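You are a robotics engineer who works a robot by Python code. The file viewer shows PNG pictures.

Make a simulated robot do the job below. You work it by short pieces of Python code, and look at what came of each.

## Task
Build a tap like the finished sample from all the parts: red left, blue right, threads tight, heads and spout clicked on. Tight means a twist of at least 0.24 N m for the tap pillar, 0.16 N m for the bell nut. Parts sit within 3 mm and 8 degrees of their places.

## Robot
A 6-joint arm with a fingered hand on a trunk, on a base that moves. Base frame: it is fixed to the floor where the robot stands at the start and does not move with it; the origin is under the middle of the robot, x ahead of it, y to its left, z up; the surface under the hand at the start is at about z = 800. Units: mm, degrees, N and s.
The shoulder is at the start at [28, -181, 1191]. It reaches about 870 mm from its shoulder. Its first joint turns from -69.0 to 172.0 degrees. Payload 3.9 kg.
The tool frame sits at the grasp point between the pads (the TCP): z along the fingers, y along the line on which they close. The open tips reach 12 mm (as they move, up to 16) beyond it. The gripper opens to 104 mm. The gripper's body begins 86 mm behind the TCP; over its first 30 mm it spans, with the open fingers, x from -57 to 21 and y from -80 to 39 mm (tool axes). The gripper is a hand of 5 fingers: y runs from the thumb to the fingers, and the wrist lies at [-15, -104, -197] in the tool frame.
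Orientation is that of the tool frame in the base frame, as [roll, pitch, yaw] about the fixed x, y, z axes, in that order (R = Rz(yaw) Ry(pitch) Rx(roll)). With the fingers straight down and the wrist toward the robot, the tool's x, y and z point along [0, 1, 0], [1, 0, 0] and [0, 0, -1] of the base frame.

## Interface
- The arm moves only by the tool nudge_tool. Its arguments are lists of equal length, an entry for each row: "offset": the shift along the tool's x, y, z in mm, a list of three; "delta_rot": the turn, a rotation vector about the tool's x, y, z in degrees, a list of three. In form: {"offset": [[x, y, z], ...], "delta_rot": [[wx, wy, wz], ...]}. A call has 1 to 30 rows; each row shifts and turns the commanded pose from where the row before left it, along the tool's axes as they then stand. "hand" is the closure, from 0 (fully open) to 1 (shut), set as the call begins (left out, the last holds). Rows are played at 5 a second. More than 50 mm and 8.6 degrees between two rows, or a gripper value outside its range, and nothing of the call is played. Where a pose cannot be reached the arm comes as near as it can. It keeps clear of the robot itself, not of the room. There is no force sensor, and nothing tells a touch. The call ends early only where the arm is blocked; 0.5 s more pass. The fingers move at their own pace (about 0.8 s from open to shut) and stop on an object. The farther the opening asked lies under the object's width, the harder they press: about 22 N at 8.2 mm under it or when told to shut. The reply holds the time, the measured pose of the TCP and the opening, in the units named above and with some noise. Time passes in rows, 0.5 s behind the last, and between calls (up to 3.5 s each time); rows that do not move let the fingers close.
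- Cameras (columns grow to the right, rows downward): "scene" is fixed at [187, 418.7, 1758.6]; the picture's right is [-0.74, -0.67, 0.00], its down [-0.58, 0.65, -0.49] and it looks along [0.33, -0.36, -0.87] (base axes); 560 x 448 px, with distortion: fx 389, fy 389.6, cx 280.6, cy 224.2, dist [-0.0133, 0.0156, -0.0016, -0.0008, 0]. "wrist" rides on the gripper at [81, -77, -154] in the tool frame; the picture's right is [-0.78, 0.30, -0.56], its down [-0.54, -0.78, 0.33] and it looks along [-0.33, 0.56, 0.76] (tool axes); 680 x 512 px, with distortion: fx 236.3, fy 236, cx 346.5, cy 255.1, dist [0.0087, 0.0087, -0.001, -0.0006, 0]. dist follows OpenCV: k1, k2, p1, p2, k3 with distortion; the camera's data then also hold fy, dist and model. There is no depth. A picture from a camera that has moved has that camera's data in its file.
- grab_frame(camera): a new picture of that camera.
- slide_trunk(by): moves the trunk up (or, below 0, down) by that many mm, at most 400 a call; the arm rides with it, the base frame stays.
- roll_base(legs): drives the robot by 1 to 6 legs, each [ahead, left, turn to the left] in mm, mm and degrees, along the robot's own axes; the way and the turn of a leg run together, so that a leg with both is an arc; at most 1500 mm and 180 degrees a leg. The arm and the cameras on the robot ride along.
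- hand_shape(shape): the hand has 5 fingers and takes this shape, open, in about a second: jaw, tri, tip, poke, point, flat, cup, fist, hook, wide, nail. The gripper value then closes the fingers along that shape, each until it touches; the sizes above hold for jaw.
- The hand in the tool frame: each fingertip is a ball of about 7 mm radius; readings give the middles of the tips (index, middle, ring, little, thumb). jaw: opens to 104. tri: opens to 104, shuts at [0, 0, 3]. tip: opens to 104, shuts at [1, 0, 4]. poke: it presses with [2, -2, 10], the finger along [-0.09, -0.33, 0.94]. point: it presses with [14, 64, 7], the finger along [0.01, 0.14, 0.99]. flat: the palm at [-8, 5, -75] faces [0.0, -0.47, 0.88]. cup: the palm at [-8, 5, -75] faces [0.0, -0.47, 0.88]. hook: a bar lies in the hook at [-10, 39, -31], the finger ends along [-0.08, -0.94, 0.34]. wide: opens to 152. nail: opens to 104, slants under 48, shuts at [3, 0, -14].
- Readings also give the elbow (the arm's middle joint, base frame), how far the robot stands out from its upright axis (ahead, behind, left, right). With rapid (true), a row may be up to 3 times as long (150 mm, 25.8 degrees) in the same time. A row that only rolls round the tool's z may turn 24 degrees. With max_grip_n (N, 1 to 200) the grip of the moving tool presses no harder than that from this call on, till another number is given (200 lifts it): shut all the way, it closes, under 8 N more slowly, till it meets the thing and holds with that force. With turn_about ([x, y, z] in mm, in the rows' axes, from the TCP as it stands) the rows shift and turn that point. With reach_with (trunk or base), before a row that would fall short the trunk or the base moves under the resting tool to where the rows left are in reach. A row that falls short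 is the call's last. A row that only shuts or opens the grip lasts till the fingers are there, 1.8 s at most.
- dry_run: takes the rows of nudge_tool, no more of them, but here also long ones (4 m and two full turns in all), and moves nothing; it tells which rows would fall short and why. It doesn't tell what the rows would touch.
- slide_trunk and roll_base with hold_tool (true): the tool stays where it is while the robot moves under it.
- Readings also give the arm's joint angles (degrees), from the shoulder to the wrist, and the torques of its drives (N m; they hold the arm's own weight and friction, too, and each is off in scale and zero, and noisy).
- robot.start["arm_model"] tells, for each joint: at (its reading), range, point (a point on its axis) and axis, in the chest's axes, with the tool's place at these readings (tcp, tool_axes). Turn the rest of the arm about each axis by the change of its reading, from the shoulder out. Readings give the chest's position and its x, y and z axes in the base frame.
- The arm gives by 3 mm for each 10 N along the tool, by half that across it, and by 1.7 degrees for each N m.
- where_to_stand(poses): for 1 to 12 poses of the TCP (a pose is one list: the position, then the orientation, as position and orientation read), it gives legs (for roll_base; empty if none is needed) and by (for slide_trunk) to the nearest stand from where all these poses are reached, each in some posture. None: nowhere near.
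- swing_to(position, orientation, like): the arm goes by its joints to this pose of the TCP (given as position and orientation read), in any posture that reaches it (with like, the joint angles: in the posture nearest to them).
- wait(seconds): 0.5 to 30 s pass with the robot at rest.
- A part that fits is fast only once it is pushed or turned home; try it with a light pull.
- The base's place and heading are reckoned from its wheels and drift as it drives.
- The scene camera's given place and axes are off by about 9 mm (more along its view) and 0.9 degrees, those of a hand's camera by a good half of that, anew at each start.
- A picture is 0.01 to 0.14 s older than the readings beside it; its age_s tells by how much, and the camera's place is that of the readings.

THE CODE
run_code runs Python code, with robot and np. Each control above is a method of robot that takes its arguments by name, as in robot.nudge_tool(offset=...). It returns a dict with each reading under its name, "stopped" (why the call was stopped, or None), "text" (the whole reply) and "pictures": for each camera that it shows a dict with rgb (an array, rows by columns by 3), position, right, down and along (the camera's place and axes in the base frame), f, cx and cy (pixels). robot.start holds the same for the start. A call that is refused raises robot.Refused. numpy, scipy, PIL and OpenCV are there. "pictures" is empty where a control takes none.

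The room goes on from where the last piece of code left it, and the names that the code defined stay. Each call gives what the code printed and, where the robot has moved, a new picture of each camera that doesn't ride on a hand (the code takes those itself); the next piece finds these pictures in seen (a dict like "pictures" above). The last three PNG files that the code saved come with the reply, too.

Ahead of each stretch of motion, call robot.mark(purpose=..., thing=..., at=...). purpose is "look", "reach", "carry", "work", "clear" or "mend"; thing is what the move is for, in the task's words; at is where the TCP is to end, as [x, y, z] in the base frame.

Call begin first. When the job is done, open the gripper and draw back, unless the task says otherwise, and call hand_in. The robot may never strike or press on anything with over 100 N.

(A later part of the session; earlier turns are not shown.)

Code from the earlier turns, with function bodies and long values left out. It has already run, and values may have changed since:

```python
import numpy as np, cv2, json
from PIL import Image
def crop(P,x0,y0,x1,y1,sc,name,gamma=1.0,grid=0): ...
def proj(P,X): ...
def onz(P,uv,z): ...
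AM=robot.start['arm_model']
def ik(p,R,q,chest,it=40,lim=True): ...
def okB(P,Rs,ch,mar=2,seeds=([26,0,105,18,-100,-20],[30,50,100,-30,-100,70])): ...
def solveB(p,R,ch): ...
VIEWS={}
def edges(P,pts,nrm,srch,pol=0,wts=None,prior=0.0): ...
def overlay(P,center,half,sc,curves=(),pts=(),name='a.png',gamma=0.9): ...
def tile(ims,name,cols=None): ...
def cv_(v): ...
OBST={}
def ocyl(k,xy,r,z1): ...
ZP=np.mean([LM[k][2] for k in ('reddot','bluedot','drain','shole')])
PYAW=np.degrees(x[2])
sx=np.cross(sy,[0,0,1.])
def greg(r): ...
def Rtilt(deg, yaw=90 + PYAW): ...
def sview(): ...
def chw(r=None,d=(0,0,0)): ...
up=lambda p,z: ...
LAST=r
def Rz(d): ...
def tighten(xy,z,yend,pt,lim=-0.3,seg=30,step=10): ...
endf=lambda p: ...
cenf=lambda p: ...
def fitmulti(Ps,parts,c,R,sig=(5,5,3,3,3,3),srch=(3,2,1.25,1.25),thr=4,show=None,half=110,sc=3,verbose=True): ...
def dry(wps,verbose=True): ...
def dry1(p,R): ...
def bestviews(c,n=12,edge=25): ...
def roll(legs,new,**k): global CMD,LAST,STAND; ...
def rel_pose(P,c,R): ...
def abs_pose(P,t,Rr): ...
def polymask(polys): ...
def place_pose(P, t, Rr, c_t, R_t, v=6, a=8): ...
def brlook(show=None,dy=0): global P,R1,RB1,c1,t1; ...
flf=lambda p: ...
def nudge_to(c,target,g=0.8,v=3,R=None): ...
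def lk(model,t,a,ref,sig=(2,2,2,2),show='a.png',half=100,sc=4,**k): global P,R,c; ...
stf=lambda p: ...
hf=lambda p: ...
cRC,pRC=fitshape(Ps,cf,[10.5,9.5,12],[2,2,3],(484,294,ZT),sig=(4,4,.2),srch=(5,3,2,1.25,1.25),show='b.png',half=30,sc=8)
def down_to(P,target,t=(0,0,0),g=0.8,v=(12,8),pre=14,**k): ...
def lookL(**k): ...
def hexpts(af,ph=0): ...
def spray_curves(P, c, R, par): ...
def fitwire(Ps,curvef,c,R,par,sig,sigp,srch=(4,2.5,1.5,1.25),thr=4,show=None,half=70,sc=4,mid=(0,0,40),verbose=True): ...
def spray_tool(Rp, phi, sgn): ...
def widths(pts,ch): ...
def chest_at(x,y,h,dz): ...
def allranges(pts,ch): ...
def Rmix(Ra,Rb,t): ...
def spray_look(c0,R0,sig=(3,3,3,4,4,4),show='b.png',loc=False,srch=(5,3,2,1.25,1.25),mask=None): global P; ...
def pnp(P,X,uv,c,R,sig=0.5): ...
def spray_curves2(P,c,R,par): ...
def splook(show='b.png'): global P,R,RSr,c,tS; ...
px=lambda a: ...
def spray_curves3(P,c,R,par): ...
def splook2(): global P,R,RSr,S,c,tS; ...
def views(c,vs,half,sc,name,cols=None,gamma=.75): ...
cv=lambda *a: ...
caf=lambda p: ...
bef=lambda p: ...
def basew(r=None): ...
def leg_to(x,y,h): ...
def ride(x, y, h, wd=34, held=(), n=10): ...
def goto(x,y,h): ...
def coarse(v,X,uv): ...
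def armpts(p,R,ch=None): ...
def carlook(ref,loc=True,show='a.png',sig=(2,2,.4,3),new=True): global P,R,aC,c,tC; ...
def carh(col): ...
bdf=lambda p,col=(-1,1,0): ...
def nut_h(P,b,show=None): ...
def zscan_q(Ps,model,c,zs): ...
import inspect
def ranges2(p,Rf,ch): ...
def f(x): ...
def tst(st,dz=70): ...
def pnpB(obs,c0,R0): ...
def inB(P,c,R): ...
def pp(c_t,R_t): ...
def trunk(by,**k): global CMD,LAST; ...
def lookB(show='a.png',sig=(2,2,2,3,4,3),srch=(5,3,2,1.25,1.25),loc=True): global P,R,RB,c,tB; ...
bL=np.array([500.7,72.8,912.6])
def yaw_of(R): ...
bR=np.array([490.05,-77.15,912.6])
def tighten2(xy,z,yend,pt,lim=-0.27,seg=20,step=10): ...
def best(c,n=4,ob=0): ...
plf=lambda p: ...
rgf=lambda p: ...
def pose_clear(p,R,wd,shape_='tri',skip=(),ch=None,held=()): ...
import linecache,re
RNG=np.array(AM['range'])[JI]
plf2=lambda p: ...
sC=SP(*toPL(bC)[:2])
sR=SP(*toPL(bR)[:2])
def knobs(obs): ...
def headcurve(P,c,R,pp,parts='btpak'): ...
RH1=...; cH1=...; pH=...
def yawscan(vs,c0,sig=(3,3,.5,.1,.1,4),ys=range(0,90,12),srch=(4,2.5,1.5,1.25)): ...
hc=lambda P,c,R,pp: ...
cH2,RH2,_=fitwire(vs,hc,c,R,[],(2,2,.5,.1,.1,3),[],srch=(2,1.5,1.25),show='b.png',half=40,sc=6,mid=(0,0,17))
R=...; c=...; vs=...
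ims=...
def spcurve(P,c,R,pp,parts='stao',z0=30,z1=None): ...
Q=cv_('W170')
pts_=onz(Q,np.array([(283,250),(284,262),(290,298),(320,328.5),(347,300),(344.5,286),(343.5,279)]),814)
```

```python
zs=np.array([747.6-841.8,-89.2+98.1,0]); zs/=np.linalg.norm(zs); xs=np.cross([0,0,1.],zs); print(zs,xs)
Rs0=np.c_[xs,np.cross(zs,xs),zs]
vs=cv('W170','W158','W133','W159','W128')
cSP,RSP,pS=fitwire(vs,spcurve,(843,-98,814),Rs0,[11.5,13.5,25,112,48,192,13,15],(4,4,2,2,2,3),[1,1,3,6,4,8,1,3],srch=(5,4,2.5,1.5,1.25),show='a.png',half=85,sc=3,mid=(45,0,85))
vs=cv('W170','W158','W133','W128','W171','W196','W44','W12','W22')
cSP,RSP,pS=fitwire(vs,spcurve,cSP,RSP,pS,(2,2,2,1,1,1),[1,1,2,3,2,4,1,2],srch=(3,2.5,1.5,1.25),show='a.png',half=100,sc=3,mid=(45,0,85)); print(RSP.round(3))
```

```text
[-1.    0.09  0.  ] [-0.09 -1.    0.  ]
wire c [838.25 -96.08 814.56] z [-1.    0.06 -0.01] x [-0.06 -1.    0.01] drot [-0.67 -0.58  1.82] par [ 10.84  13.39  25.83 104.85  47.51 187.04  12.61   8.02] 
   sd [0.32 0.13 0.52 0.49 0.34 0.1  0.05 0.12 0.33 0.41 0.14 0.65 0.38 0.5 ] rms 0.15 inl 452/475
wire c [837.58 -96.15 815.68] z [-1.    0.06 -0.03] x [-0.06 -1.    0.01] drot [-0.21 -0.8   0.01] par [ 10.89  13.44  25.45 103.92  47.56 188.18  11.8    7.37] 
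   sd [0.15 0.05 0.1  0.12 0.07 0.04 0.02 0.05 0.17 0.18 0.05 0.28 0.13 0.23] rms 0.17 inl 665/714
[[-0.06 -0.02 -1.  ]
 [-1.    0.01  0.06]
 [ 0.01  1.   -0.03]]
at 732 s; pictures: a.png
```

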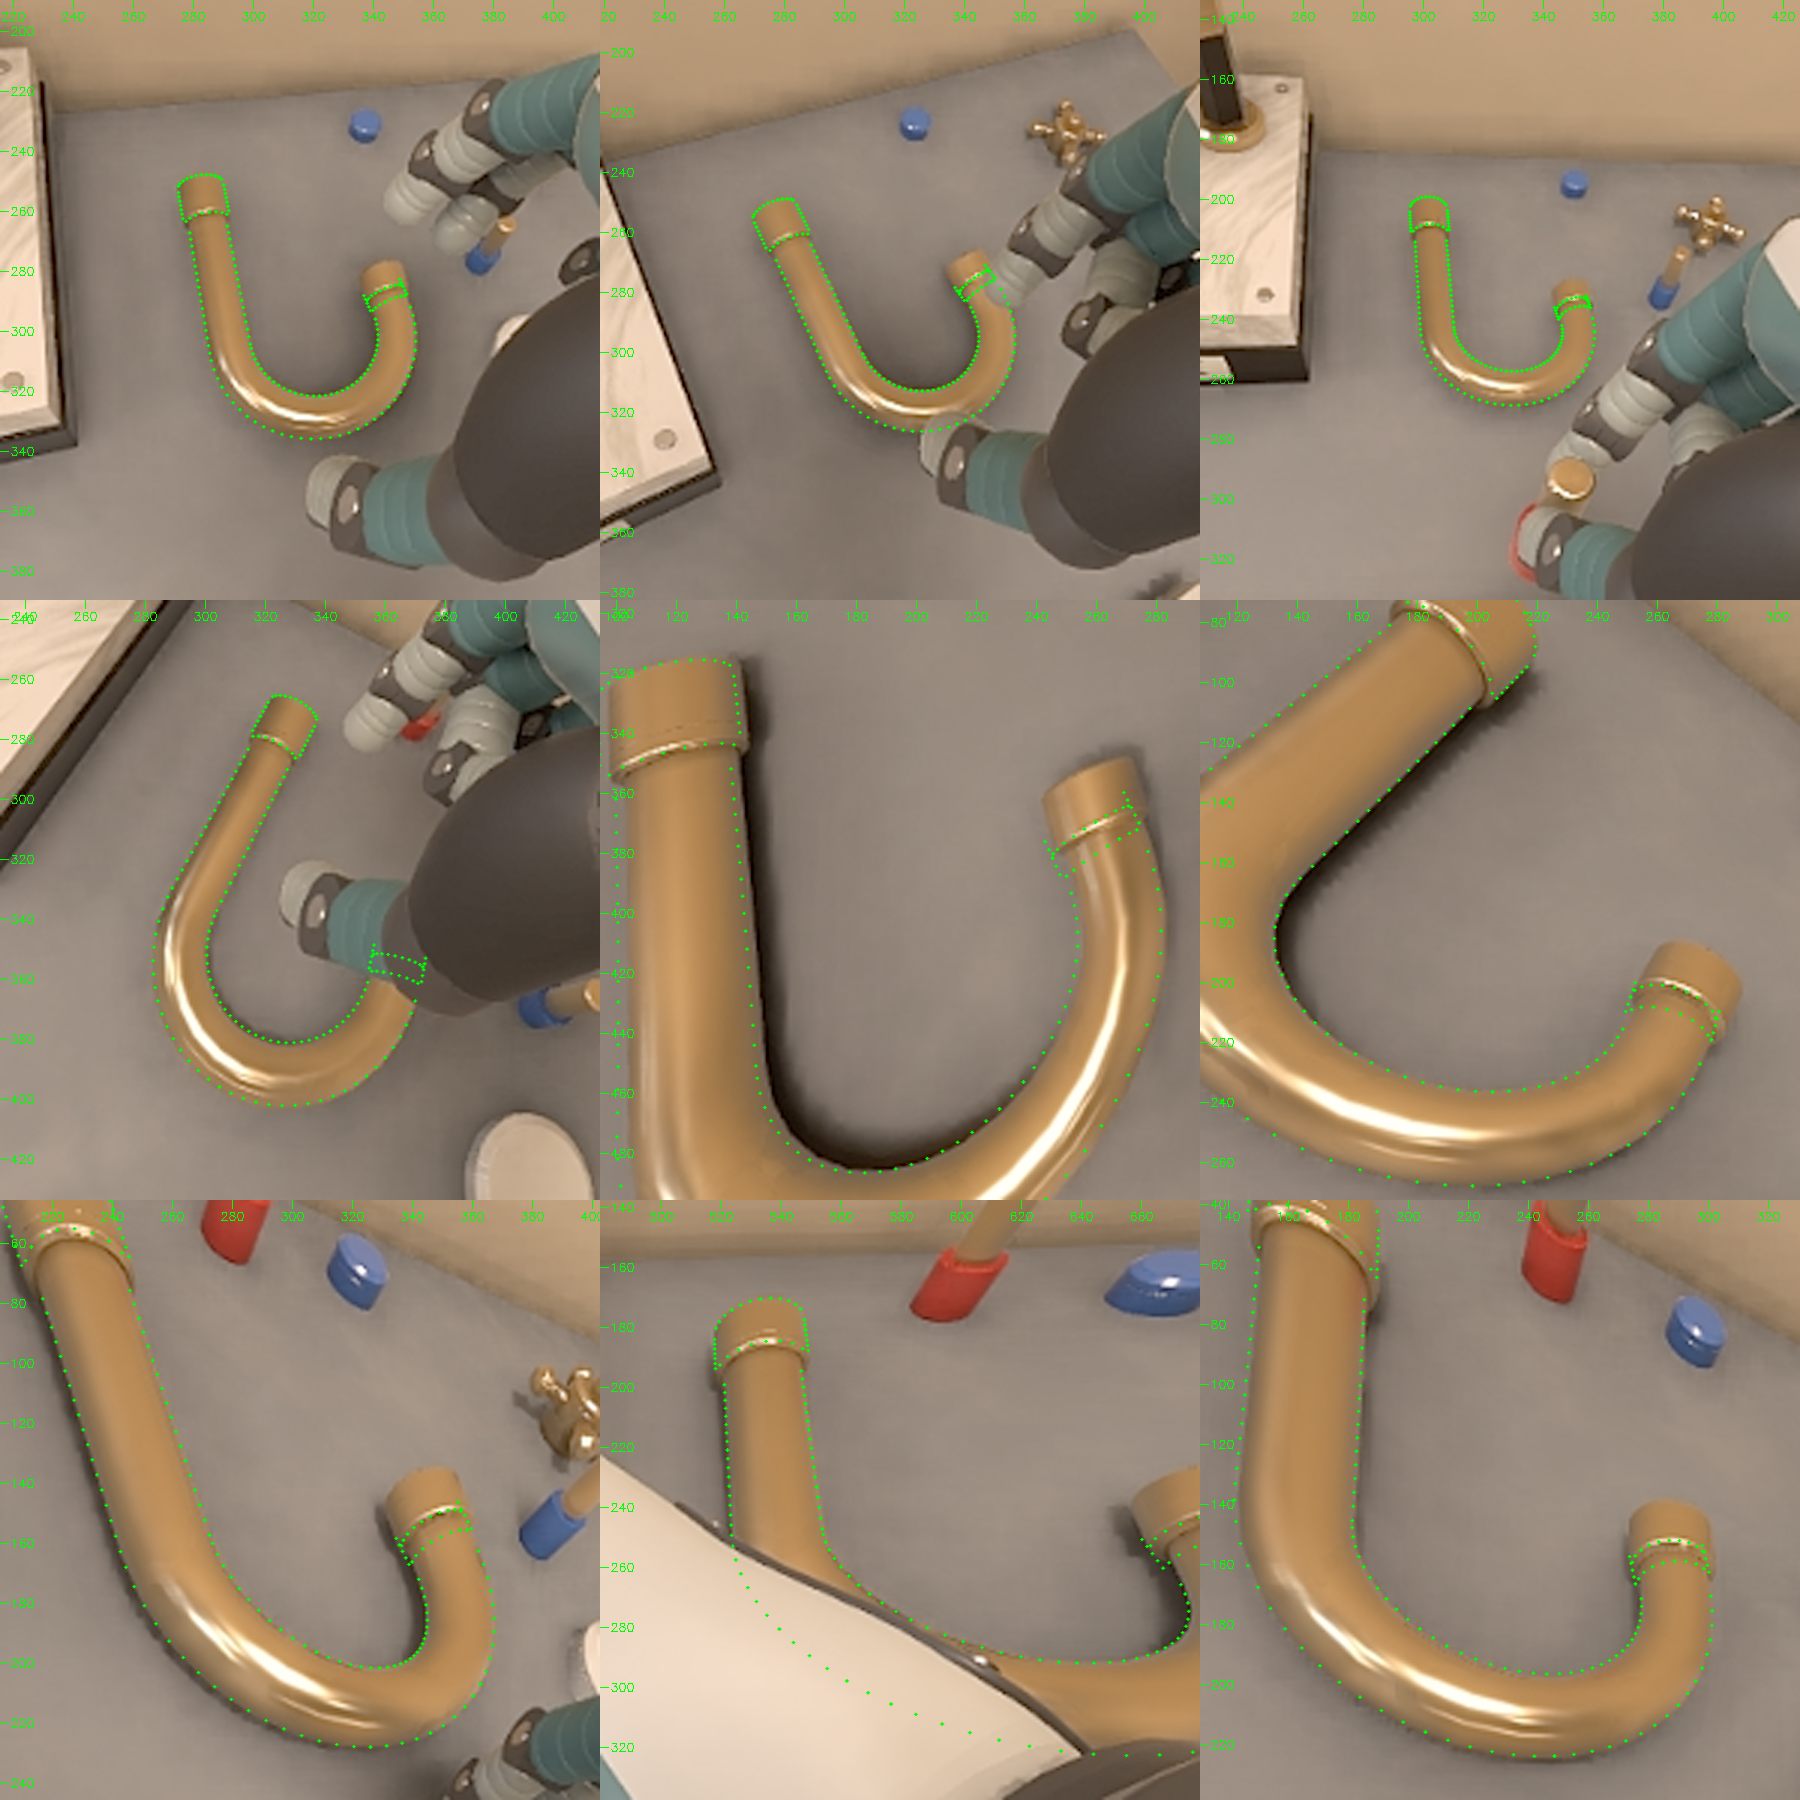

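```python
pS[5:]=[194,12.6,16.5]
cSP,RSP,pS=fitwire(vs,spcurve,cSP,RSP,pS,(2,2,2,1,1,1),[1,1,2,3,2,2,.5,2],srch=(3,2.5,1.5,1.25),show='a.png',half=100,sc=3,mid=(45,0,85)); print(RSP.round(3))
spc=lambda P,c,R,pp:spcurve(P,c,R,pS)
vs2=cv('W23','W101','W159','W133')+[sview()]
for Q in vs2: Q['mask']=None
c,R,_=fitwire(vs2,spc,sC+[0,0,122],Rz(180+PYAW),[],(1,1,2,.1,.1,5),[],srch=(4,3,2,1.5,1.25),show='b.png',half=100,sc=3,mid=(35,0,70)); print(c-sC,yaw_of(R)-180)
# centre of mass
zz=np.linspace(0,pS[3],60); aa=np.radians(np.linspace(0,pS[5]+20,100)); m1=np.where(zz<25,13.4**2-8.8**2*(zz<21),10.9**2)*zz[1]; m2=np.full(100,10.9**2*pS[4]*aa[1]); m2[-10:]*=1.3
XY=np.r_[np.c_[0*zz,zz],np.c_[pS[4]*(1-np.cos(aa)),pS[3]+pS[4]*np.sin(aa)]]; m=np.r_[m1,m2]; print('CoM',m@XY/m.sum(),'vol',m.sum()*np.pi/1000)
```

```text
wire c [837.56 -96.16 815.69] z [-1.    0.06 -0.03] x [-0.06 -1.    0.01] drot [-0.03 -0.   -0.02] par [ 10.89  13.44  25.38 103.85  47.59 195.1   12.3   15.83] 
   sd [0.15 0.05 0.1  0.13 0.07 0.04 0.02 0.05 0.17 0.18 0.05 0.26 0.17 0.24] rms 0.17 inl 661/697
[[-0.06 -0.02 -1.  ]
 [-1.    0.02  0.06]
 [ 0.01  1.   -0.03]]
wire c [868.06 174.17 993.94] z [-0. -0.  1.] x [-1.    0.06 -0.  ] drot [ 0.05 -0.01  0.4 ] par [] 
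   sd [0.15 0.08 0.09 0.07 0.09 0.12] rms 0.24 inl 202/234
[  0.32   0.47 122.67] -3.3832182763183596
CoM [35.61 98.9 ] vol 108.69546240418804
at 732 s; pictures: a.png, b.png
```

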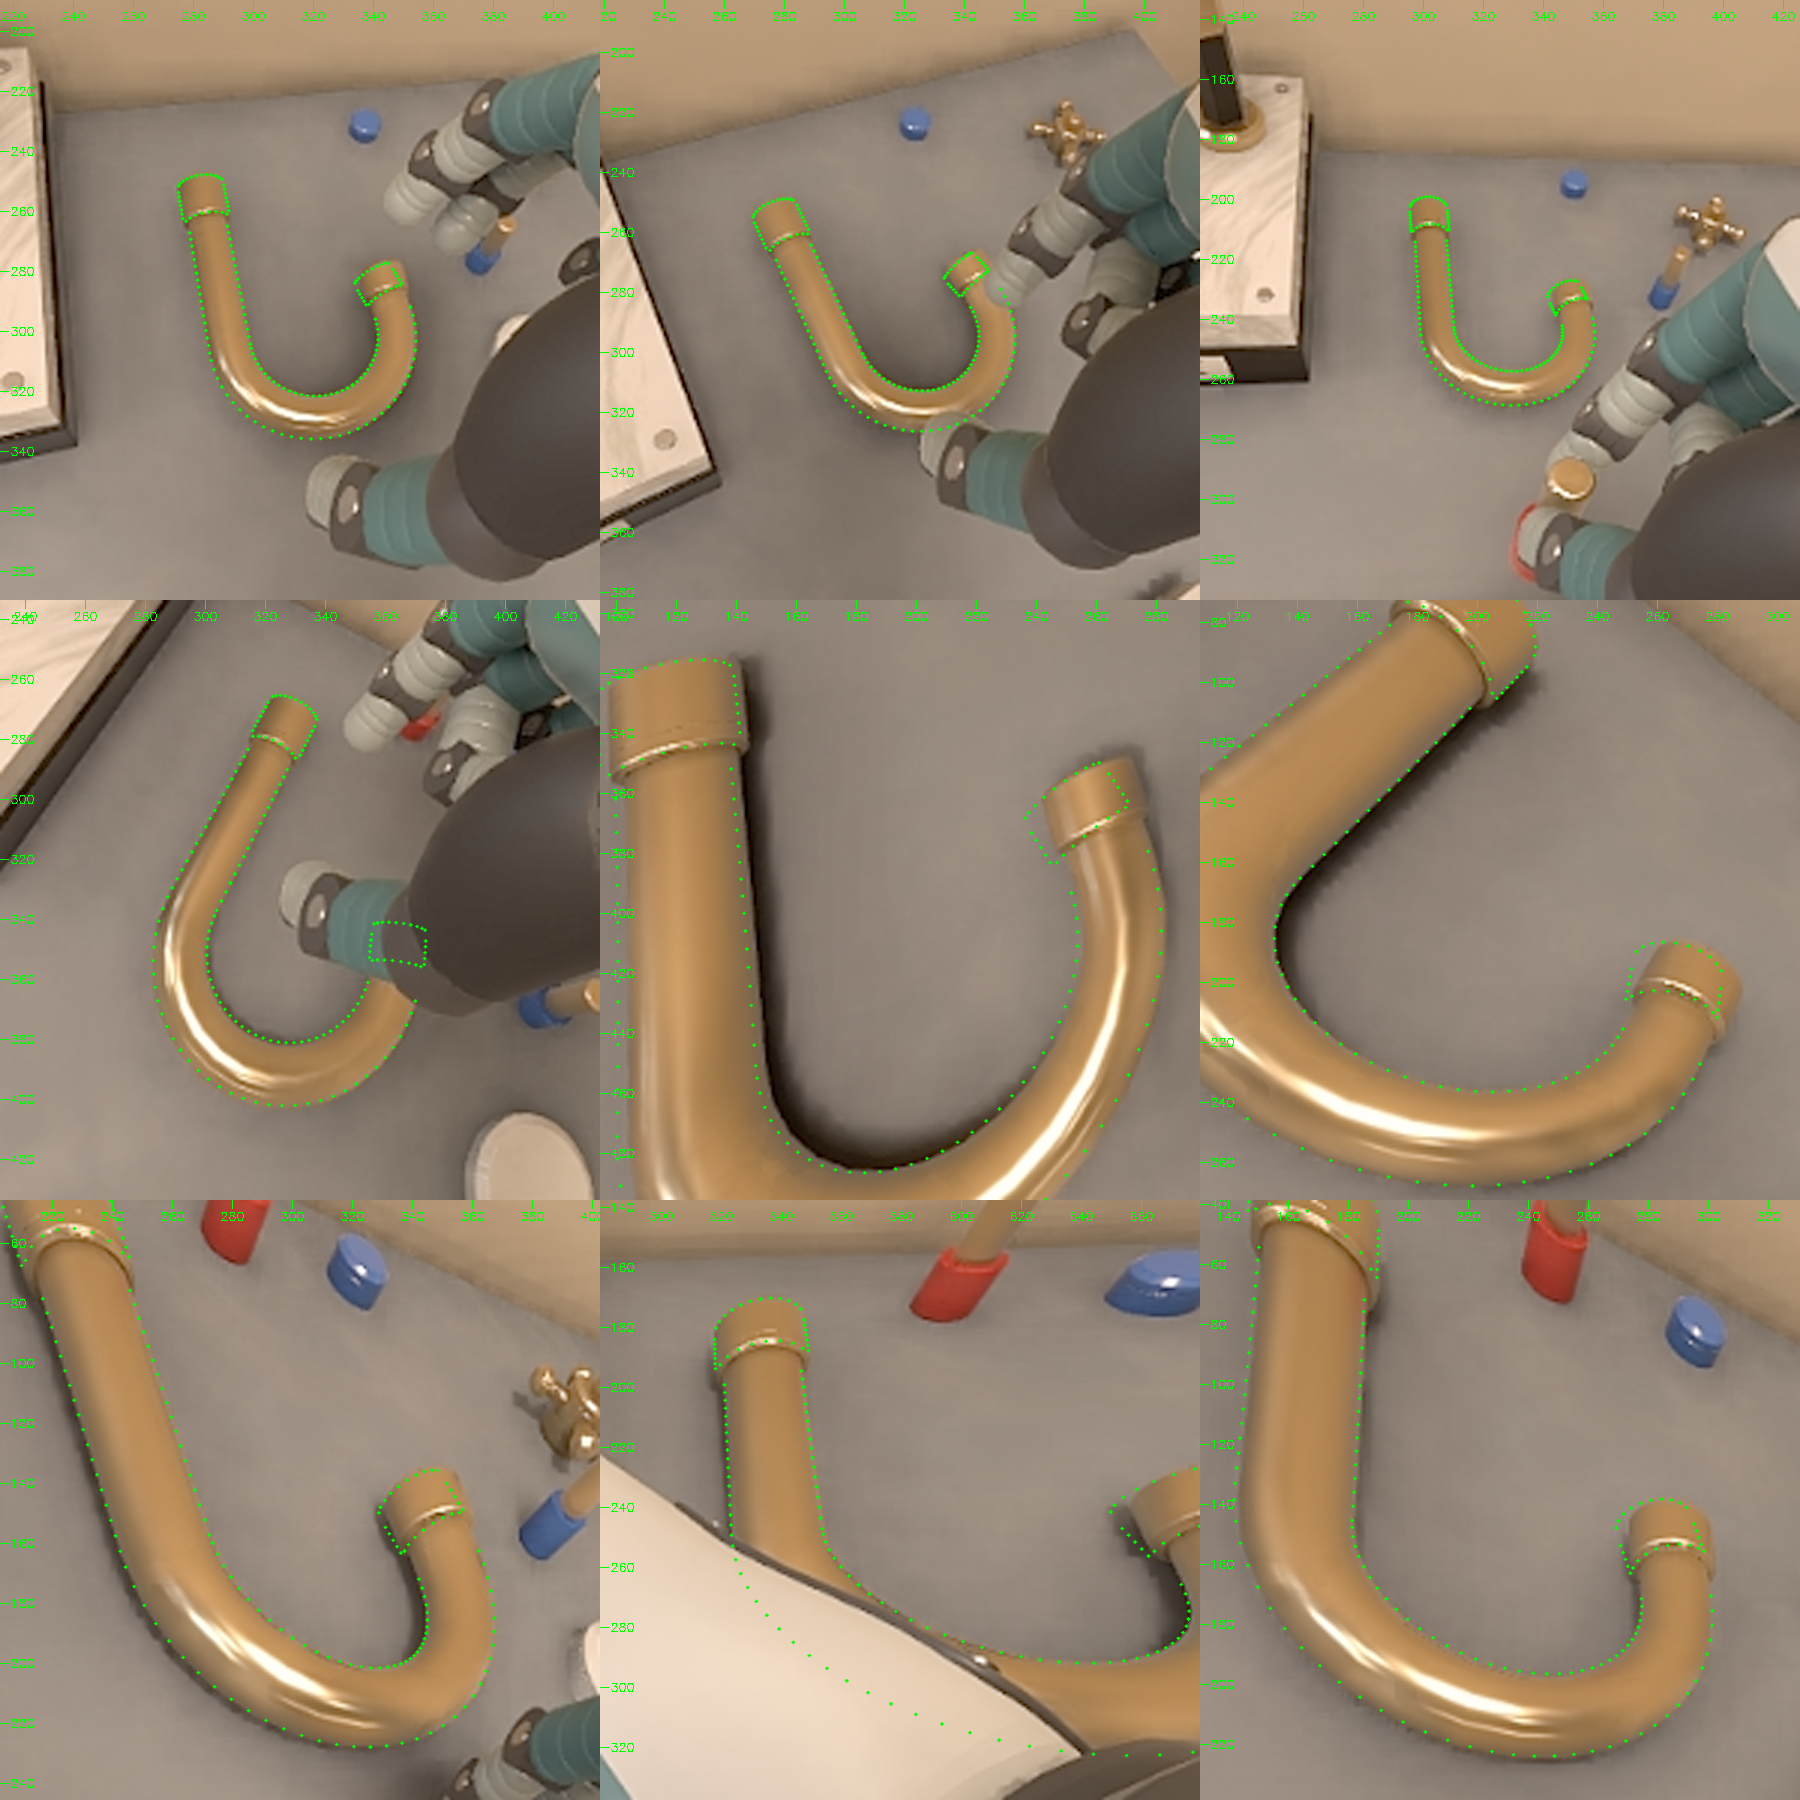

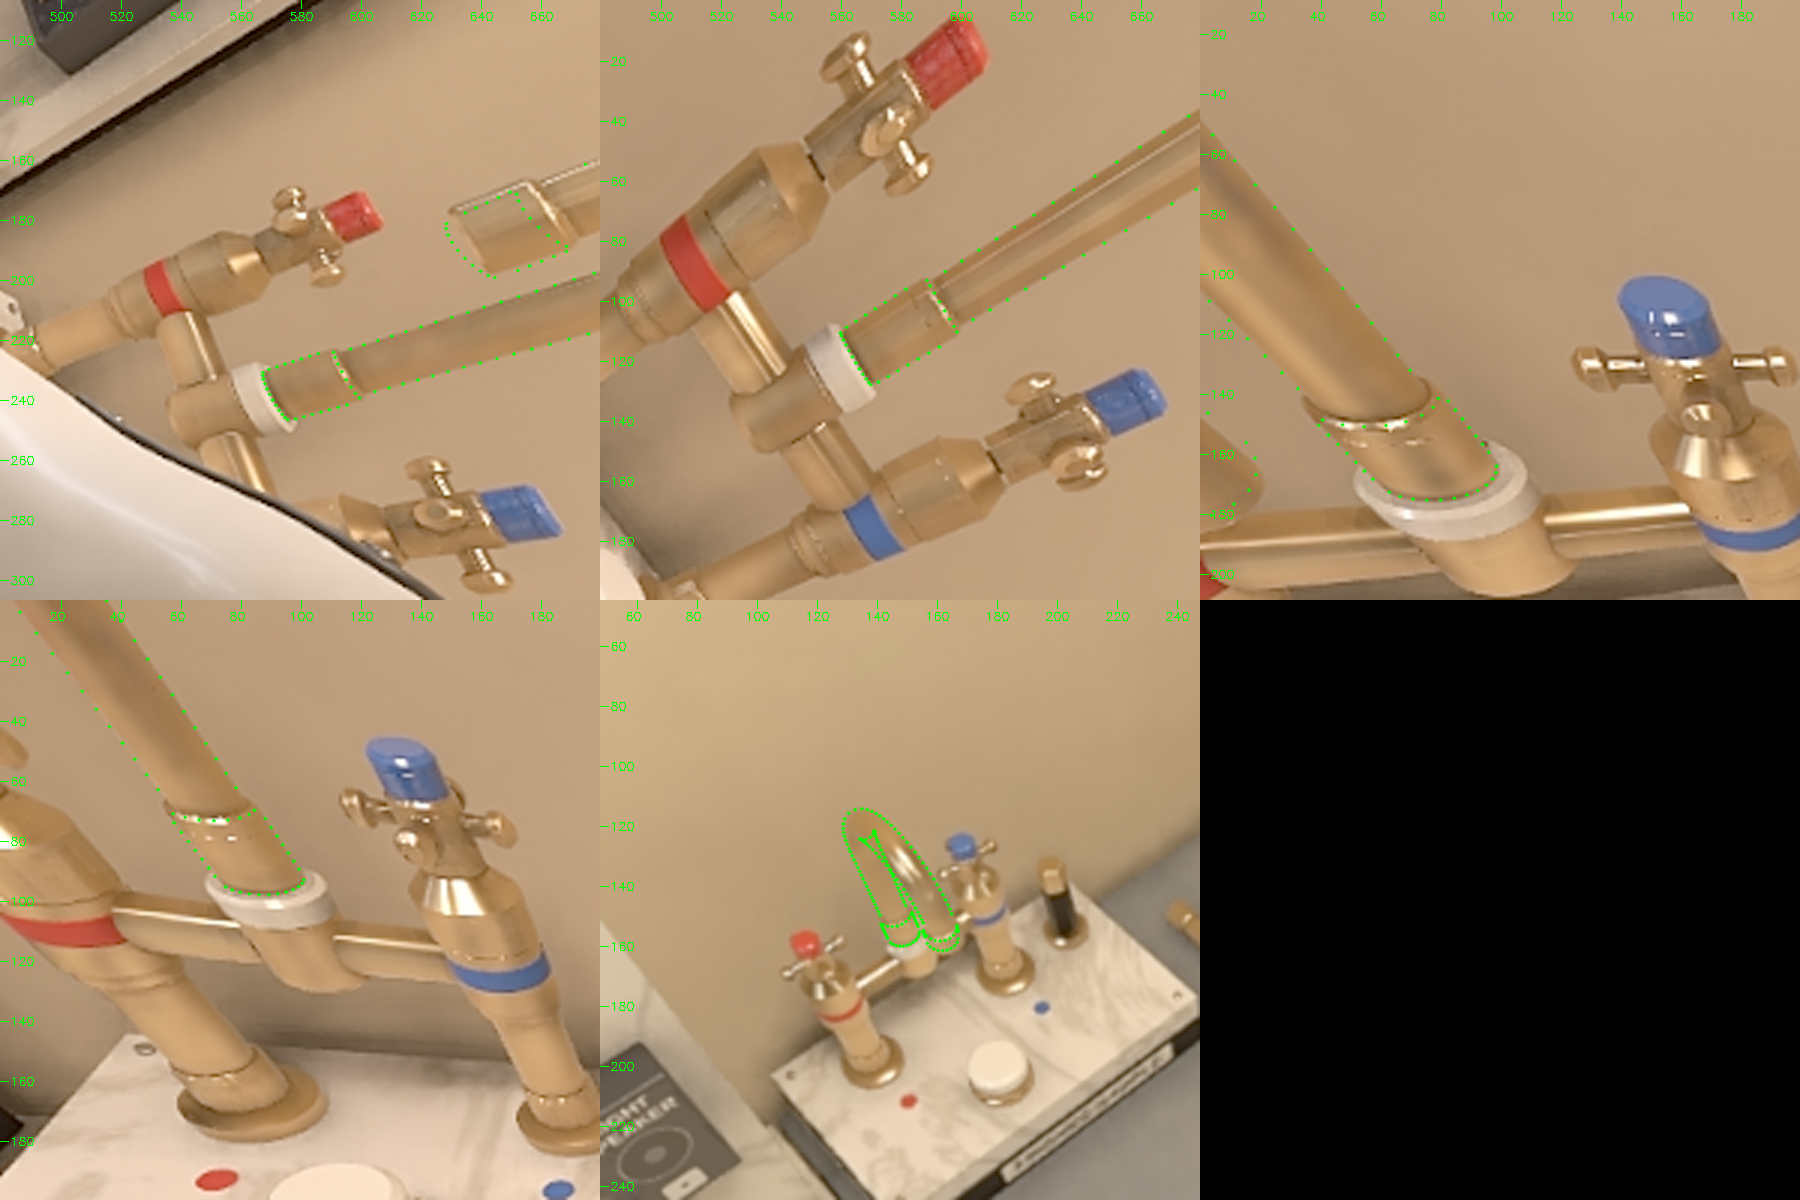

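```python
import linecache
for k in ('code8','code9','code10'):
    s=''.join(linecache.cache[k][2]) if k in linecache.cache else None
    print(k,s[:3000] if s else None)
for k in list(linecache.cache):
    if k.startswith('code'):
        s=''.join(linecache.cache[k][2])
        for m in re.finditer(r'(def okB|okB\s*=)',s): print(k,s[m.start():m.start()+600],'\n---')
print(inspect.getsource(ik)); print(AM['axis'],AM['point'],AM['tcp'],AM['tool_axes'])
```

```text
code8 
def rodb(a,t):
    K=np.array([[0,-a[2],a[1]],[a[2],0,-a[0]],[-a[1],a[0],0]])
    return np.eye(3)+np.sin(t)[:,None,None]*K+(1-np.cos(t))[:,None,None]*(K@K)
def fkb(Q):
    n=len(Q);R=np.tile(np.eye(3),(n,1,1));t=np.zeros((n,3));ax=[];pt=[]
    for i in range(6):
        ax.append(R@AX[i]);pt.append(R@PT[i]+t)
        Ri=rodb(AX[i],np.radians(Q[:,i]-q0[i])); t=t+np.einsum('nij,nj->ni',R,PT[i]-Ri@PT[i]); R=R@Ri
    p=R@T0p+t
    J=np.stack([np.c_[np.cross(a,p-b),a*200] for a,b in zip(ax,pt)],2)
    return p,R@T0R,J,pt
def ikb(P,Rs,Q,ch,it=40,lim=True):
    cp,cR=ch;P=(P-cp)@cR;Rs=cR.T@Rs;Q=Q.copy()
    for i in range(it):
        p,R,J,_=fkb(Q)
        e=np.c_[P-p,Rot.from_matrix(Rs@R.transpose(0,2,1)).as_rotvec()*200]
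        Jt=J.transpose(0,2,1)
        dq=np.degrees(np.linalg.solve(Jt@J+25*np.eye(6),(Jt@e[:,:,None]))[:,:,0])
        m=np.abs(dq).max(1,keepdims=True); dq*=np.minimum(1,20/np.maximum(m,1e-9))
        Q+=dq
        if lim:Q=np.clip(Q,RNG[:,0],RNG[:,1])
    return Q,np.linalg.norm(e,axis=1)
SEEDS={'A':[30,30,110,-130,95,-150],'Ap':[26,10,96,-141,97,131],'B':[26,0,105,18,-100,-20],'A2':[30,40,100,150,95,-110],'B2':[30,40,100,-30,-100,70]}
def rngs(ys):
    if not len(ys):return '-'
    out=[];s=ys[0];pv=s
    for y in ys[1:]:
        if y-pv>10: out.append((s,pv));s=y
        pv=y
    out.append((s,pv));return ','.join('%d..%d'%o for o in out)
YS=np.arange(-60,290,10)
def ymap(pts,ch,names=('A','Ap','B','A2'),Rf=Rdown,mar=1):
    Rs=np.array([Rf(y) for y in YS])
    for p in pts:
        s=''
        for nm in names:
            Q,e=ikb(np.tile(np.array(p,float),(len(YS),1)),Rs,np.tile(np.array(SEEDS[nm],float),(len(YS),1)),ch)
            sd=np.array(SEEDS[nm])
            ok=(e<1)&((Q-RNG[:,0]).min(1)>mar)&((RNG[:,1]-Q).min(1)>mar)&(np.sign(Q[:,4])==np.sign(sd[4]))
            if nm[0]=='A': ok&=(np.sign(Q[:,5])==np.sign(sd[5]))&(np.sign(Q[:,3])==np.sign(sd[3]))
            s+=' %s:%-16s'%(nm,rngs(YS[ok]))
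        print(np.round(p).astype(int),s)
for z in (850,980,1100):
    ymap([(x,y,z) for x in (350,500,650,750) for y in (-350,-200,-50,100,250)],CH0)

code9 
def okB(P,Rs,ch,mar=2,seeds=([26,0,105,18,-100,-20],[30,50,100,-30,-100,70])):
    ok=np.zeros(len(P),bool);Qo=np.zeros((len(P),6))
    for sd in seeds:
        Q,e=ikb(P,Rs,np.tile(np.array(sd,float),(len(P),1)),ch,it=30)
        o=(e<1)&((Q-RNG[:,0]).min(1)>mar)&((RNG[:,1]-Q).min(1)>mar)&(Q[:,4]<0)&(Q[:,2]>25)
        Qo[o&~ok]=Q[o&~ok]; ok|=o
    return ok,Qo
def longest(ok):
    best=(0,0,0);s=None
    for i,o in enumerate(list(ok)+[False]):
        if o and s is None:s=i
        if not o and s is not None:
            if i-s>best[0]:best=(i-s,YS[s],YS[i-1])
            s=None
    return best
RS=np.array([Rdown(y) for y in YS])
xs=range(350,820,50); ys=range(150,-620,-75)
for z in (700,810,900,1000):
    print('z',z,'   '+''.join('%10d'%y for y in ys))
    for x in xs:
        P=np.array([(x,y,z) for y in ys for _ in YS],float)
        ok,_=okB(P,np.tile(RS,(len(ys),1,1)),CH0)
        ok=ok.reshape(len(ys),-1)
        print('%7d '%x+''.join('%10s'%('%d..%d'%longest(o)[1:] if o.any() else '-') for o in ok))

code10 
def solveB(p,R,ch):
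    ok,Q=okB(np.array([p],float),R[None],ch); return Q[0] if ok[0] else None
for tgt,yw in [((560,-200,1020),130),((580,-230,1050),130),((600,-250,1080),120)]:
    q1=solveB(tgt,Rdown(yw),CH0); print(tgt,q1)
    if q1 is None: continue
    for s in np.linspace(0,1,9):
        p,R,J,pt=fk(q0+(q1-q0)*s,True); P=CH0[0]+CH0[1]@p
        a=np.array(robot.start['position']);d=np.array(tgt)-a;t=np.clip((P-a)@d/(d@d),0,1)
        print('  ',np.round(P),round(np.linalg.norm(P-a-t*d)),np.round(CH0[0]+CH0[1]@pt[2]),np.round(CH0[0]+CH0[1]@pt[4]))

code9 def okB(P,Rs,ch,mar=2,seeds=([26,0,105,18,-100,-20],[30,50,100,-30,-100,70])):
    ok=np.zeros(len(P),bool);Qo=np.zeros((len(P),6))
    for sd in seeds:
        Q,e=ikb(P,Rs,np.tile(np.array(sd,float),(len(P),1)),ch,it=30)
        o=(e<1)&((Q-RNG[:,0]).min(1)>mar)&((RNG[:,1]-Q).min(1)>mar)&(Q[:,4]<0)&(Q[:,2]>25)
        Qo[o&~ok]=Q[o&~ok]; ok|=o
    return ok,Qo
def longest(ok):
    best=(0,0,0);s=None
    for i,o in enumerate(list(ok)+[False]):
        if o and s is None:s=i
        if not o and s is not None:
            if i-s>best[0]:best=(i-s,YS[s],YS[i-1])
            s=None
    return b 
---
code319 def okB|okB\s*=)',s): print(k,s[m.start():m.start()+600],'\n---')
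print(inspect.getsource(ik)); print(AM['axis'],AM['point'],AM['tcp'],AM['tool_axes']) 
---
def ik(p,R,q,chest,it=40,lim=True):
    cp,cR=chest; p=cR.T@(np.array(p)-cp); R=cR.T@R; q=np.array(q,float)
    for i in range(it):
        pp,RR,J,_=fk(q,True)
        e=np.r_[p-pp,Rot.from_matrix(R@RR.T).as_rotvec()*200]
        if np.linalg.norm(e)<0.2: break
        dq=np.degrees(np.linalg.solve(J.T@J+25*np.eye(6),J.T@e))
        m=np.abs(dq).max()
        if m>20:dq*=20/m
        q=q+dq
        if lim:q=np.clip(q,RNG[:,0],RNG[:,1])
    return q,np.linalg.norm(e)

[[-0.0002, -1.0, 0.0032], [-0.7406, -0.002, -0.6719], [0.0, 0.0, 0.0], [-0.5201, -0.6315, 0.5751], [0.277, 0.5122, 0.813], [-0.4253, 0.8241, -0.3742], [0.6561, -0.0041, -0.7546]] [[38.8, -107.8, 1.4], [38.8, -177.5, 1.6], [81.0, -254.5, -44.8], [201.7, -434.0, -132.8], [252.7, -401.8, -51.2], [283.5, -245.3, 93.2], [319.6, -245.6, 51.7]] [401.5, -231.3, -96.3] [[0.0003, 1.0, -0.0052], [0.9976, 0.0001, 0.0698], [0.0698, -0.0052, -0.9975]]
at 732 s; pictures: none, as the robot has not moved
```

```python
vs=cv('W207','W208','W204','W173')
for Q in vs: Q['mask']=None
cH2,RH2,_=fitwire(vs,hc,(809,-311,801.5),Rz(59),[],(2,2,.5,.1,.1,3),[],srch=(2,1.5,1.25),show='b.png',half=40,sc=5,mid=(0,0,17)); print('head2 yaw',yaw_of(RH2))
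cBC=np.array([868.3,-214.5,801.3])
def reach(plist,ch,mar=3):
    ok,Q=okB(np.array([p for p,R in plist],float),np.array([R for p,R in plist]),ch); ok&=((Q-RNG[:,0]).min(1)>mar)&((RNG[:,1]-Q).min(1)>mar); return ok,Q
tl=(0,10,20,30); y2=yaw_of(RH2)+45
res=[]
for dz in (0,70):
  for x in (70,100,125):
    for y in (-20,30,80,130):
      for h in (-10,0,10,20,30):
        ch=chest_at(x,y,h,dz); L_=[]
        for t in tl:
            L_+=[(up(cH2,z),Rtilt(t,yy)) for yy in (y2-90,y2) for z in (821,860)]+[(up(bR,z),Rtilt(t,yy)) for yy in (41.2,131.2,221.2) for z in (985,1018)]
        ok,Q=reach(L_,ch); ok=ok.reshape(len(tl),5,2).all(2)
        good=[(t,[int(k) for k in np.where(o[:2])[0]],[int(k) for k in np.where(o[2:])[0]]) for t,o in zip(tl,ok) if o[:2].any() and o[2:].any()]
        if good: res.append((dz,x,y,h,good))
for r in res: print(r)
```

```text
wire c [ 809.51 -311.17  801.05] z [0. 0. 1.] x [ 0.52  0.86 -0.  ] drot [-0.02  0.   -0.  ] par [] 
   sd [0.25 0.13 0.24 0.1  0.1  0.25] rms 0.35 inl 120/149
head2 yaw 58.99967164272481
(0, 70, -20, 20, [(20, [0], [1]), (30, [0], [1])])
(0, 70, -20, 30, [(0, [1], [2])])
(0, 70, 30, 30, [(0, [1], [2]), (10, [0], [2])])
(0, 70, 130, 30, [(20, [0], [2])])
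(0, 100, -20, 10, [(30, [0], [1])])
(0, 100, -20, 30, [(0, [0, 1], [2])])
(0, 100, 30, 10, [(20, [0], [1]), (30, [0], [1])])
(0, 100, 30, 30, [(10, [0, 1], [2])])
(0, 100, 80, 10, [(30, [0], [1])])
(0, 100, 80, 30, [(20, [0], [2])])
(0, 125, -20, 10, [(30, [0], [1])])
(0, 125, -20, 30, [(0, [0, 1], [2]), (10, [0, 1], [2])])
(0, 125, 30, 0, [(30, [0], [1])])
(0, 125, 30, 10, [(30, [0], [1])])
(0, 125, 30, 20, [(0, [0, 1], [2])])
(0, 125, 30, 30, [(10, [0, 1], [2])])
(0, 125, 80, 0, [(30, [0], [1])])
(0, 125, 80, 20, [(0, [1], [2])])
(0, 125, 80, 30, [(20, [0], [2])])
(0, 125, 130, 20, [(10, [0], [2])])
(0, 125, 130, 30, [(30, [0], [2])])
(70, 100, -20, 20, [(30, [0], [1])])
(70, 100, -20, 30, [(0, [1], [2])])
(70, 125, -20, 20, [(30, [0], [1])])
(70, 125, -20, 30, [(0, [1], [2])])
(70, 125, 30, 30, [(0, [1], [2]), (10, [0], [2])])
(70, 125, 80, 30, [(10, [0], [2]), (20, [0], [2])])
(70, 125, 130, 30, [(20, [0], [2])])
at 732 s; pictures: b.png
```

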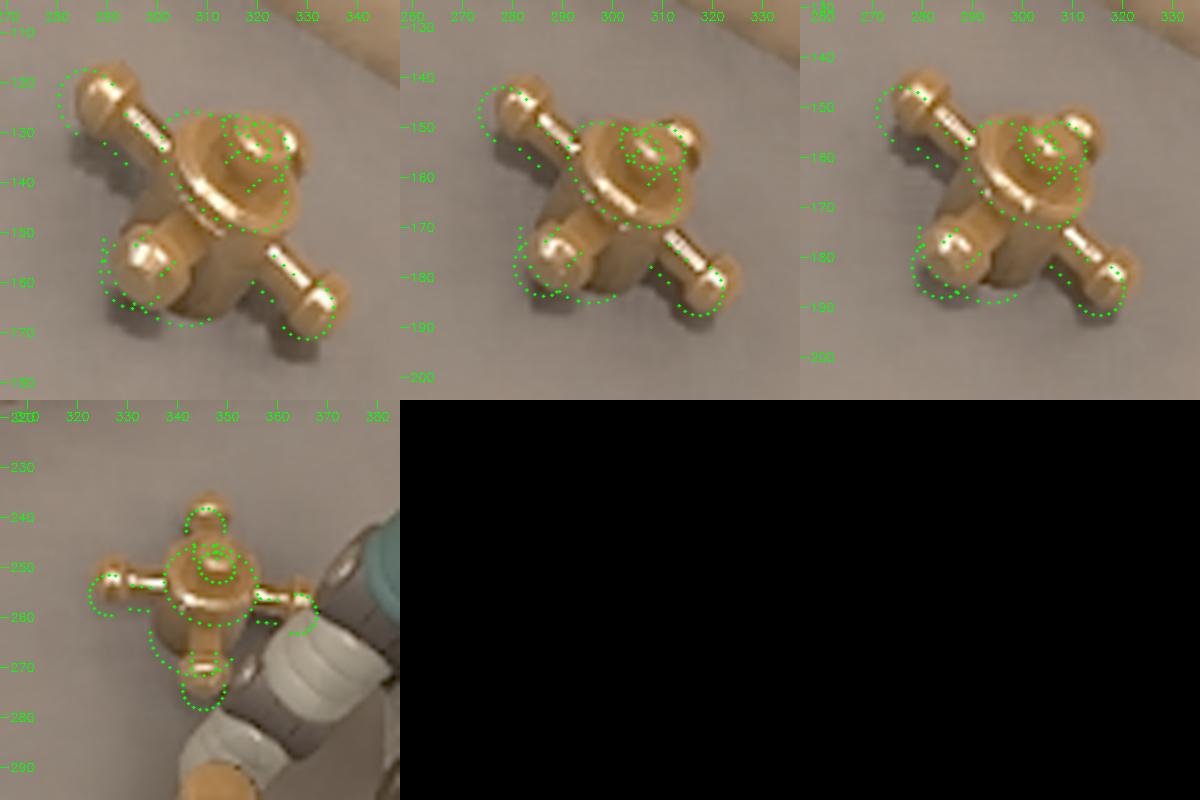

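```python
ch=chw(); y1=yaw_of(RH1)+45
for t in (0,10,15,20,25,30):
    o=[]
    for p,yy in ((up(cH1,821),y1),(up(cH1,821),y1-90),(up(bR,975),41.2),(up(bR,1017),41.2),(up(bR,975),131.2),(up(bR,1017),131.2),(up(bL,975),131.2),(up(bL,1017),131.2)):
        q=solveB(p,Rtilt(t,yy),ch); o.append('-' if q is None else '%d,%d,%d,%d'%(q[0],q[1],q[2],q[4]))
    print(t,o)
for st,dz in (((55,240,12),70),((40,290,8),70),((30,330,5),70),((50,380,0),70),((30,400,5),70),((7,385,0),0),((40,420,10),70)):
    ch2=chest_at(*st,dz); print(st,dz,'leg',round(np.hypot(st[0]-379,st[1]-345)-294),allranges({'rc':up(cRC,812),'L975':up(bL,975),'L1030':up(bL,1030),'R975':up(bR,975),'R1030':up(bR,1030)},ch2),'rcT',ranges2(up(cRC,812),lambda y:Rtilt(20,y),ch2),'LT',ranges2(up(bL,1030),lambda y:Rtilt(20,y),ch2))
```

```text
0 ['-8,46,82,-39', '12,25,67,-83', '-', '-', '-', '-', '-', '-']
10 ['-6,50,76,-38', '5,26,74,-77', '-8,5,130,-94', '-2,5,135,-103', '-', '-', '1,9,129,-97', '5,11,133,-104']
15 ['-4,51,72,-40', '1,27,77,-73', '-11,8,133,-90', '-6,9,137,-100', '-28,85,122,-31', '-', '1,15,127,-95', '5,17,132,-100']
20 ['-1,51,67,-43', '-1,27,79,-68', '-16,12,134,-85', '-11,14,140,-95', '-20,77,119,-43', '-', '2,19,125,-92', '5,22,129,-95']
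25 ['2,51,60,-47', '-4,28,80,-64', '-20,16,135,-79', '-17,20,141,-88', '-16,72,114,-50', '-25,98,116,-32', '2,23,123,-89', '5,27,127,-91']
30 ['7,50,51,-53', '-6,28,81,-59', '-25,21,135,-71', '-', '-12,68,110,-57', '-16,83,113,-47', '2,26,120,-86', '5,30,124,-88']
(55, 240, 12) 70 leg 47 rc -, L975 90..190, L1030 90..190, R975 20..80|150..200, R1030 40..60|170..200 rcT 170..210 LT 60..170
(40, 290, 8) 70 leg 49 rc 210..250, L975 70..190, L1030 60..180, R975 10..190, R1030 30..70|140..190 rcT 150..200 LT 50..160
(30, 330, 5) 70 leg 55 rc 180..240, L975 0..180, L1030 10..180, R975 0..180, R1030 20..90|120..180 rcT 130..190 LT 20..150
(50, 380, 0) 70 leg 37 rc 170..260, L975 -10..180, L1030 10..170, R975 -10..170, R1030 10..170 rcT 130..190 LT -20..-20|0..150
(30, 400, 5) 70 leg 59 rc 150..260, L975 0..180, L1030 20..180, R975 -10..180, R1030 10..60|120..170 rcT 110..190 LT -10..150
(7, 385, 0) 0 leg 80 rc 160..200, L975 10..170, L1030 30..160, R975 0..160, R1030 20..160 rcT 120..200 LT -10..140
(40, 420, 10) 70 leg 53 rc 120..220, L975 10..190, L1030 30..70|150..190, R975 -10..30|130..180, R1030 10..20|150..180 rcT 90..220|270..280 LT 0..40|120..160
at 732 s; pictures: none, as the robot has not moved
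```

```python
cH2=np.array([811.,-312,801.3]); ocyl('head2',cH2,29,834); ocyl('head1',cH1,29,834)
ocyl('headR',bR,29,ZP+161); ocyl('capR',bR,12,ZP+183)
for st in ((100,100,20),(110,60,12),(110,60,22),(110,20,10),(115,20,20),(120,100,12)):
  for dz in (70,):
    ch2=chest_at(*st,dz); print(st,dz)
    for t,yy in ((0,104),(15,14),(15,104),(20,14)): print('   h2',t,yy,pose_clear(up(cH2,821),Rtilt(t,yy),34,'tip',skip=('table','head2'),ch=ch2))
    for t,yy in ((0,60),(0,90),(15,50),(15,80),(25,50)): print('   bc',t,yy,pose_clear(up(cBC,812),Rtilt(t,yy),34,'tip',skip=('table','bluecap','head2'),ch=ch2))
OBST.pop('headR'); OBST.pop('capR')
```

```text
(100, 100, 20) 70
   h2 0 104 None
   h2 15 14 None
   h2 15 104 None
   h2 20 14 None
   bc 0 60 None
   bc 0 90 None
   bc 15 50 None
   bc 15 80 None
   bc 25 50 None
(110, 60, 12) 70
   h2 0 104 None
   h2 15 14 None
   h2 15 104 None
   h2 20 14 None
   bc 0 60 None
   bc 0 90 None
   bc 15 50 None
   bc 15 80 None
   bc 25 50 None
(110, 60, 22) 70
   h2 0 104 None
   h2 15 14 None
   h2 15 104 None
   h2 20 14 None
   bc 0 60 None
   bc 0 90 None
   bc 15 50 None
   bc 15 80 None
   bc 25 50 None
(110, 20, 10) 70
   h2 0 104 None
   h2 15 14 None
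   h2 15 104 None
   h2 20 14 None
   bc 0 60 None
   bc 0 90 None
   bc 15 50 None
   bc 15 80 None
   bc 25 50 None
(115, 20, 20) 70
   h2 0 104 None
   h2 15 14 None
   h2 15 104 None
   h2 20 14 None
   bc 0 60 None
   bc 0 90 None
   bc 15 50 None
   bc 15 80 None
   bc 25 50 None
(120, 100, 12) 70
   h2 0 104 None
   h2 15 14 None
   h2 15 104 None
   h2 20 14 None
   bc 0 60 None
   bc 0 90 None
   bc 15 50 None
   bc 15 80 None
   bc 25 50 None
at 732 s; pictures: none, as the robot has not moved
```

```python
ocyl('headR',bR,29,ZP+161); ocyl('capR',bR,12,ZP+183)
def pc_(*a,**k):
    r=pose_clear(*a,**k); return '-' if r is None else 'q%s %s'%([int(v) for v in r[0][:3]]+[int(r[0][4])],r[1][:2])
for st in ((95,130,25),(110,60,15),(110,40,25),(115,0,15)):
  for dz in (0,-50):
    ch2=chest_at(*st,dz); print(st,dz)
    for t,yy in ((0,104),(15,14),(25,14)): print('   h2',t,yy,pc_(up(cH2,821),Rtilt(t,yy),34,'tip',skip=('table','head2'),ch=ch2))
    for t,yy in ((0,70),(15,50),(15,80),(25,60)): print('   bc',t,yy,pc_(up(cBC,812),Rtilt(t,yy),34,'tip',skip=('table','bluecap','head2'),ch=ch2))
OBST.pop('headR'); OBST.pop('capR')
```

```text
(95, 130, 25) 0
   h2 0 104 -
   h2 15 14 q[38, 36, 32, -55] [(7, 'headR', 'elbow'), (10, 'capR', 'elbow')]
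   h2 25 14 q[26, 38, 45, -51] [(21, 'spray', 'elbow'), (22, 'headR', 'elbow')]
   bc 0 70 -
   bc 15 50 -
   bc 15 80 -
   bc 25 60 -
(95, 130, 25) -50
   h2 0 104 q[44, 51, 32, -56] [(37, 'wall', 'curl'), (74, 'headR', 'upper')]
   h2 15 14 q[32, 41, 51, -68] [(8, 'spray', 'elbow'), (15, 'headR', 'elbow')]
   h2 25 14 q[21, 44, 61, -62] [(7, 'spray', 'elbow'), (46, 'headR', 'elbow')]
   bc 0 70 q[48, 35, 35, -51] [(-22, 'capR', 'elbow'), (-14, 'headR', 'elbow')]
   bc 15 50 q[40, 36, 45, -52] [(-24, 'headR', 'elbow'), (-9, 'capR', 'elbow')]
   bc 15 80 -
   bc 25 60 q[36, 42, 47, -44] [(1, 'wall', 'fing'), (13, 'headR', 'elbow')]
(110, 60, 15) 0
   h2 0 104 q[50, 32, 30, -51] [(37, 'wall', 'curl'), (77, 'bluecap', 'tip')]
   h2 15 14 q[44, 20, 35, -60] [(17, 'headR', 'elbow'), (28, 'capR', 'elbow')]
   h2 25 14 q[34, 21, 47, -56] [(8, 'spray', 'elbow'), (30, 'headR', 'elbow')]
   bc 0 70 -
   bc 15 50 -
   bc 15 80 -
   bc 25 60 q[50, 20, 26, -33] [(1, 'wall', 'fing'), (33, 'headR', 'elbow')]
(110, 60, 15) -50
   h2 0 104 q[42, 36, 52, -62] [(37, 'wall', 'curl'), (77, 'bluecap', 'tip')]
   h2 15 14 q[41, 22, 52, -72] [(-5, 'spray', 'elbow'), (22, 'headR', 'elbow')]
   h2 25 14 q[33, 24, 62, -67] [(-13, 'spray', 'elbow'), (40, 'headR', 'elbow')]
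   bc 0 70 q[54, 17, 34, -53] [(-8, 'headR', 'elbow'), (-7, 'wall', 'fing')]
   bc 15 50 q[48, 18, 44, -54] [(-12, 'headR', 'elbow'), (3, 'bellR', 'elbow')]
   bc 15 80 q[52, 24, 38, -51] [(-7, 'wall', 'fing'), (30, 'headR', 'elbow')]
   bc 25 60 q[43, 23, 50, -49] [(1, 'wall', 'fing'), (6, 'spray', 'elbow')]
(110, 40, 25) 0
   h2 0 104 q[25, 45, 55, -52] [(37, 'wall', 'curl'), (77, 'bluecap', 'tip')]
   h2 15 14 q[29, 30, 53, -70] [(26, 'spray', 'elbow'), (47, 'headR', 'elbow')]
   h2 25 14 q[20, 32, 62, -64] [(26, 'spray', 'elbow'), (68, 'headR', 'elbow')]
   bc 0 70 q[43, 25, 36, -49] [(-7, 'wall', 'fing'), (16, 'headR', 'elbow')]
   bc 15 50 q[37, 26, 44, -49] [(3, 'wall', 'fing'), (12, 'headR', 'elbow')]
   bc 15 80 q[40, 32, 40, -45] [(-7, 'wall', 'fing'), (55, 'sp9', 'thumb')]
   bc 25 60 q[31, 31, 50, -41] [(1, 'wall', 'fing'), (35, 'spray', 'elbow')]
(110, 40, 25) -50
   h2 0 104 q[21, 51, 68, -56] [(37, 'wall', 'curl'), (77, 'bluecap', 'tip')]
   h2 15 14 q[27, 34, 66, -80] [(15, 'spray', 'elbow'), (47, 'wall', 'cam')]
   h2 25 14 q[19, 36, 74, -73] [(30, 'spray', 'elbow'), (70, 'wall', 'tip')]
   bc 0 70 q[40, 28, 54, -62] [(-7, 'wall', 'fing'), (9, 'spray', 'elbow')]
   bc 15 50 q[34, 29, 60, -61] [(-5, 'spray', 'elbow'), (3, 'wall', 'fing')]
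   bc 15 80 q[35, 36, 58, -55] [(-7, 'wall', 'fing'), (37, 'spray', 'elbow')]
   bc 25 60 q[28, 35, 65, -51] [(1, 'wall', 'fing'), (22, 'spray', 'elbow')]
(115, 0, 15) 0
   h2 0 104 q[39, 28, 50, -56] [(37, 'wall', 'curl'), (77, 'bluecap', 'tip')]
   h2 15 14 q[41, 14, 42, -66] [(26, 'spray', 'elbow'), (36, 'headR', 'elbow')]
   h2 25 14 q[33, 15, 53, -61] [(11, 'spray', 'elbow'), (49, 'headR', 'elbow')]
   bc 0 70 -
   bc 15 50 q[50, 11, 27, -42] [(3, 'wall', 'fing'), (20, 'headR', 'elbow')]
   bc 15 80 -
   bc 25 60 q[44, 15, 38, -39] [(1, 'wall', 'fing'), (41, 'spray', 'elbow')]
(115, 0, 15) -50
   h2 0 104 q[37, 31, 64, -65] [(37, 'wall', 'curl'), (77, 'bluecap', 'tip')]
   h2 15 14 q[40, 16, 57, -77] [(-2, 'spray', 'elbow'), (42, 'headR', 'elbow')]
   h2 25 14 q[33, 17, 66, -71] [(-1, 'spray', 'elbow'), (49, 'holder', 'elbow')]
   bc 0 70 q[52, 11, 40, -57] [(-7, 'wall', 'fing'), (7, 'headR', 'elbow')]
   bc 15 50 q[46, 12, 48, -57] [(1, 'spray', 'elbow'), (3, 'wall', 'fing')]
   bc 15 80 q[48, 18, 48, -55] [(-7, 'wall', 'fing'), (35, 'spray', 'elbow')]
   bc 25 60 q[41, 17, 56, -52] [(1, 'wall', 'fing'), (7, 'spray', 'elbow')]
at 732 s; pictures: none, as the robot has not moved
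```

```python
print(seen['scene'].keys() if 'scene' in seen else None)
ims=[]
for v in ('S14','S15','S16','S17','S18','S19','S20','S21','S22','S23','S24','S25'):
    im=cv2.resize(np.clip(VIEWS[v]['rgb'],0,255).astype(np.uint8),(420,336)); cv2.putText(im,v,(10,30),0,.8,(255,255,0),2); ims.append(im)
tile(ims,'a.png',4)
S=sview(); edge=np.array([[318+0.0635*y,y,z] for y in range(-390,360,10) for z in (801,)],float)
im=crop(S,240,200,560,448,4,None,.7,20)
for a in proj(S,edge): cv2.circle(im,tuple(np.round((a-[240,200]+.5)*4).astype(int).tolist()),2,(0,255,0),-1)
b=basew()
for z,col in ((780,(255,0,0)),):
    for a in proj(S,np.array([np.r_[b[0],b[1],z]+Rz(b[2])@[147,y,0] for y in range(-200,201,10)])): cv2.circle(im,tuple(np.round((a-[240,200]+.5)*4).astype(int).tolist()),2,col,-1)
Image.fromarray(im).save('b.png')
```

```text
dict_keys(['position', 'right', 'down', 'along', 'f', 'cx', 'cy', 'fy', 'dist', 'model', 'age_s', 'rgb'])
at 732 s; pictures: a.png, b.png
```

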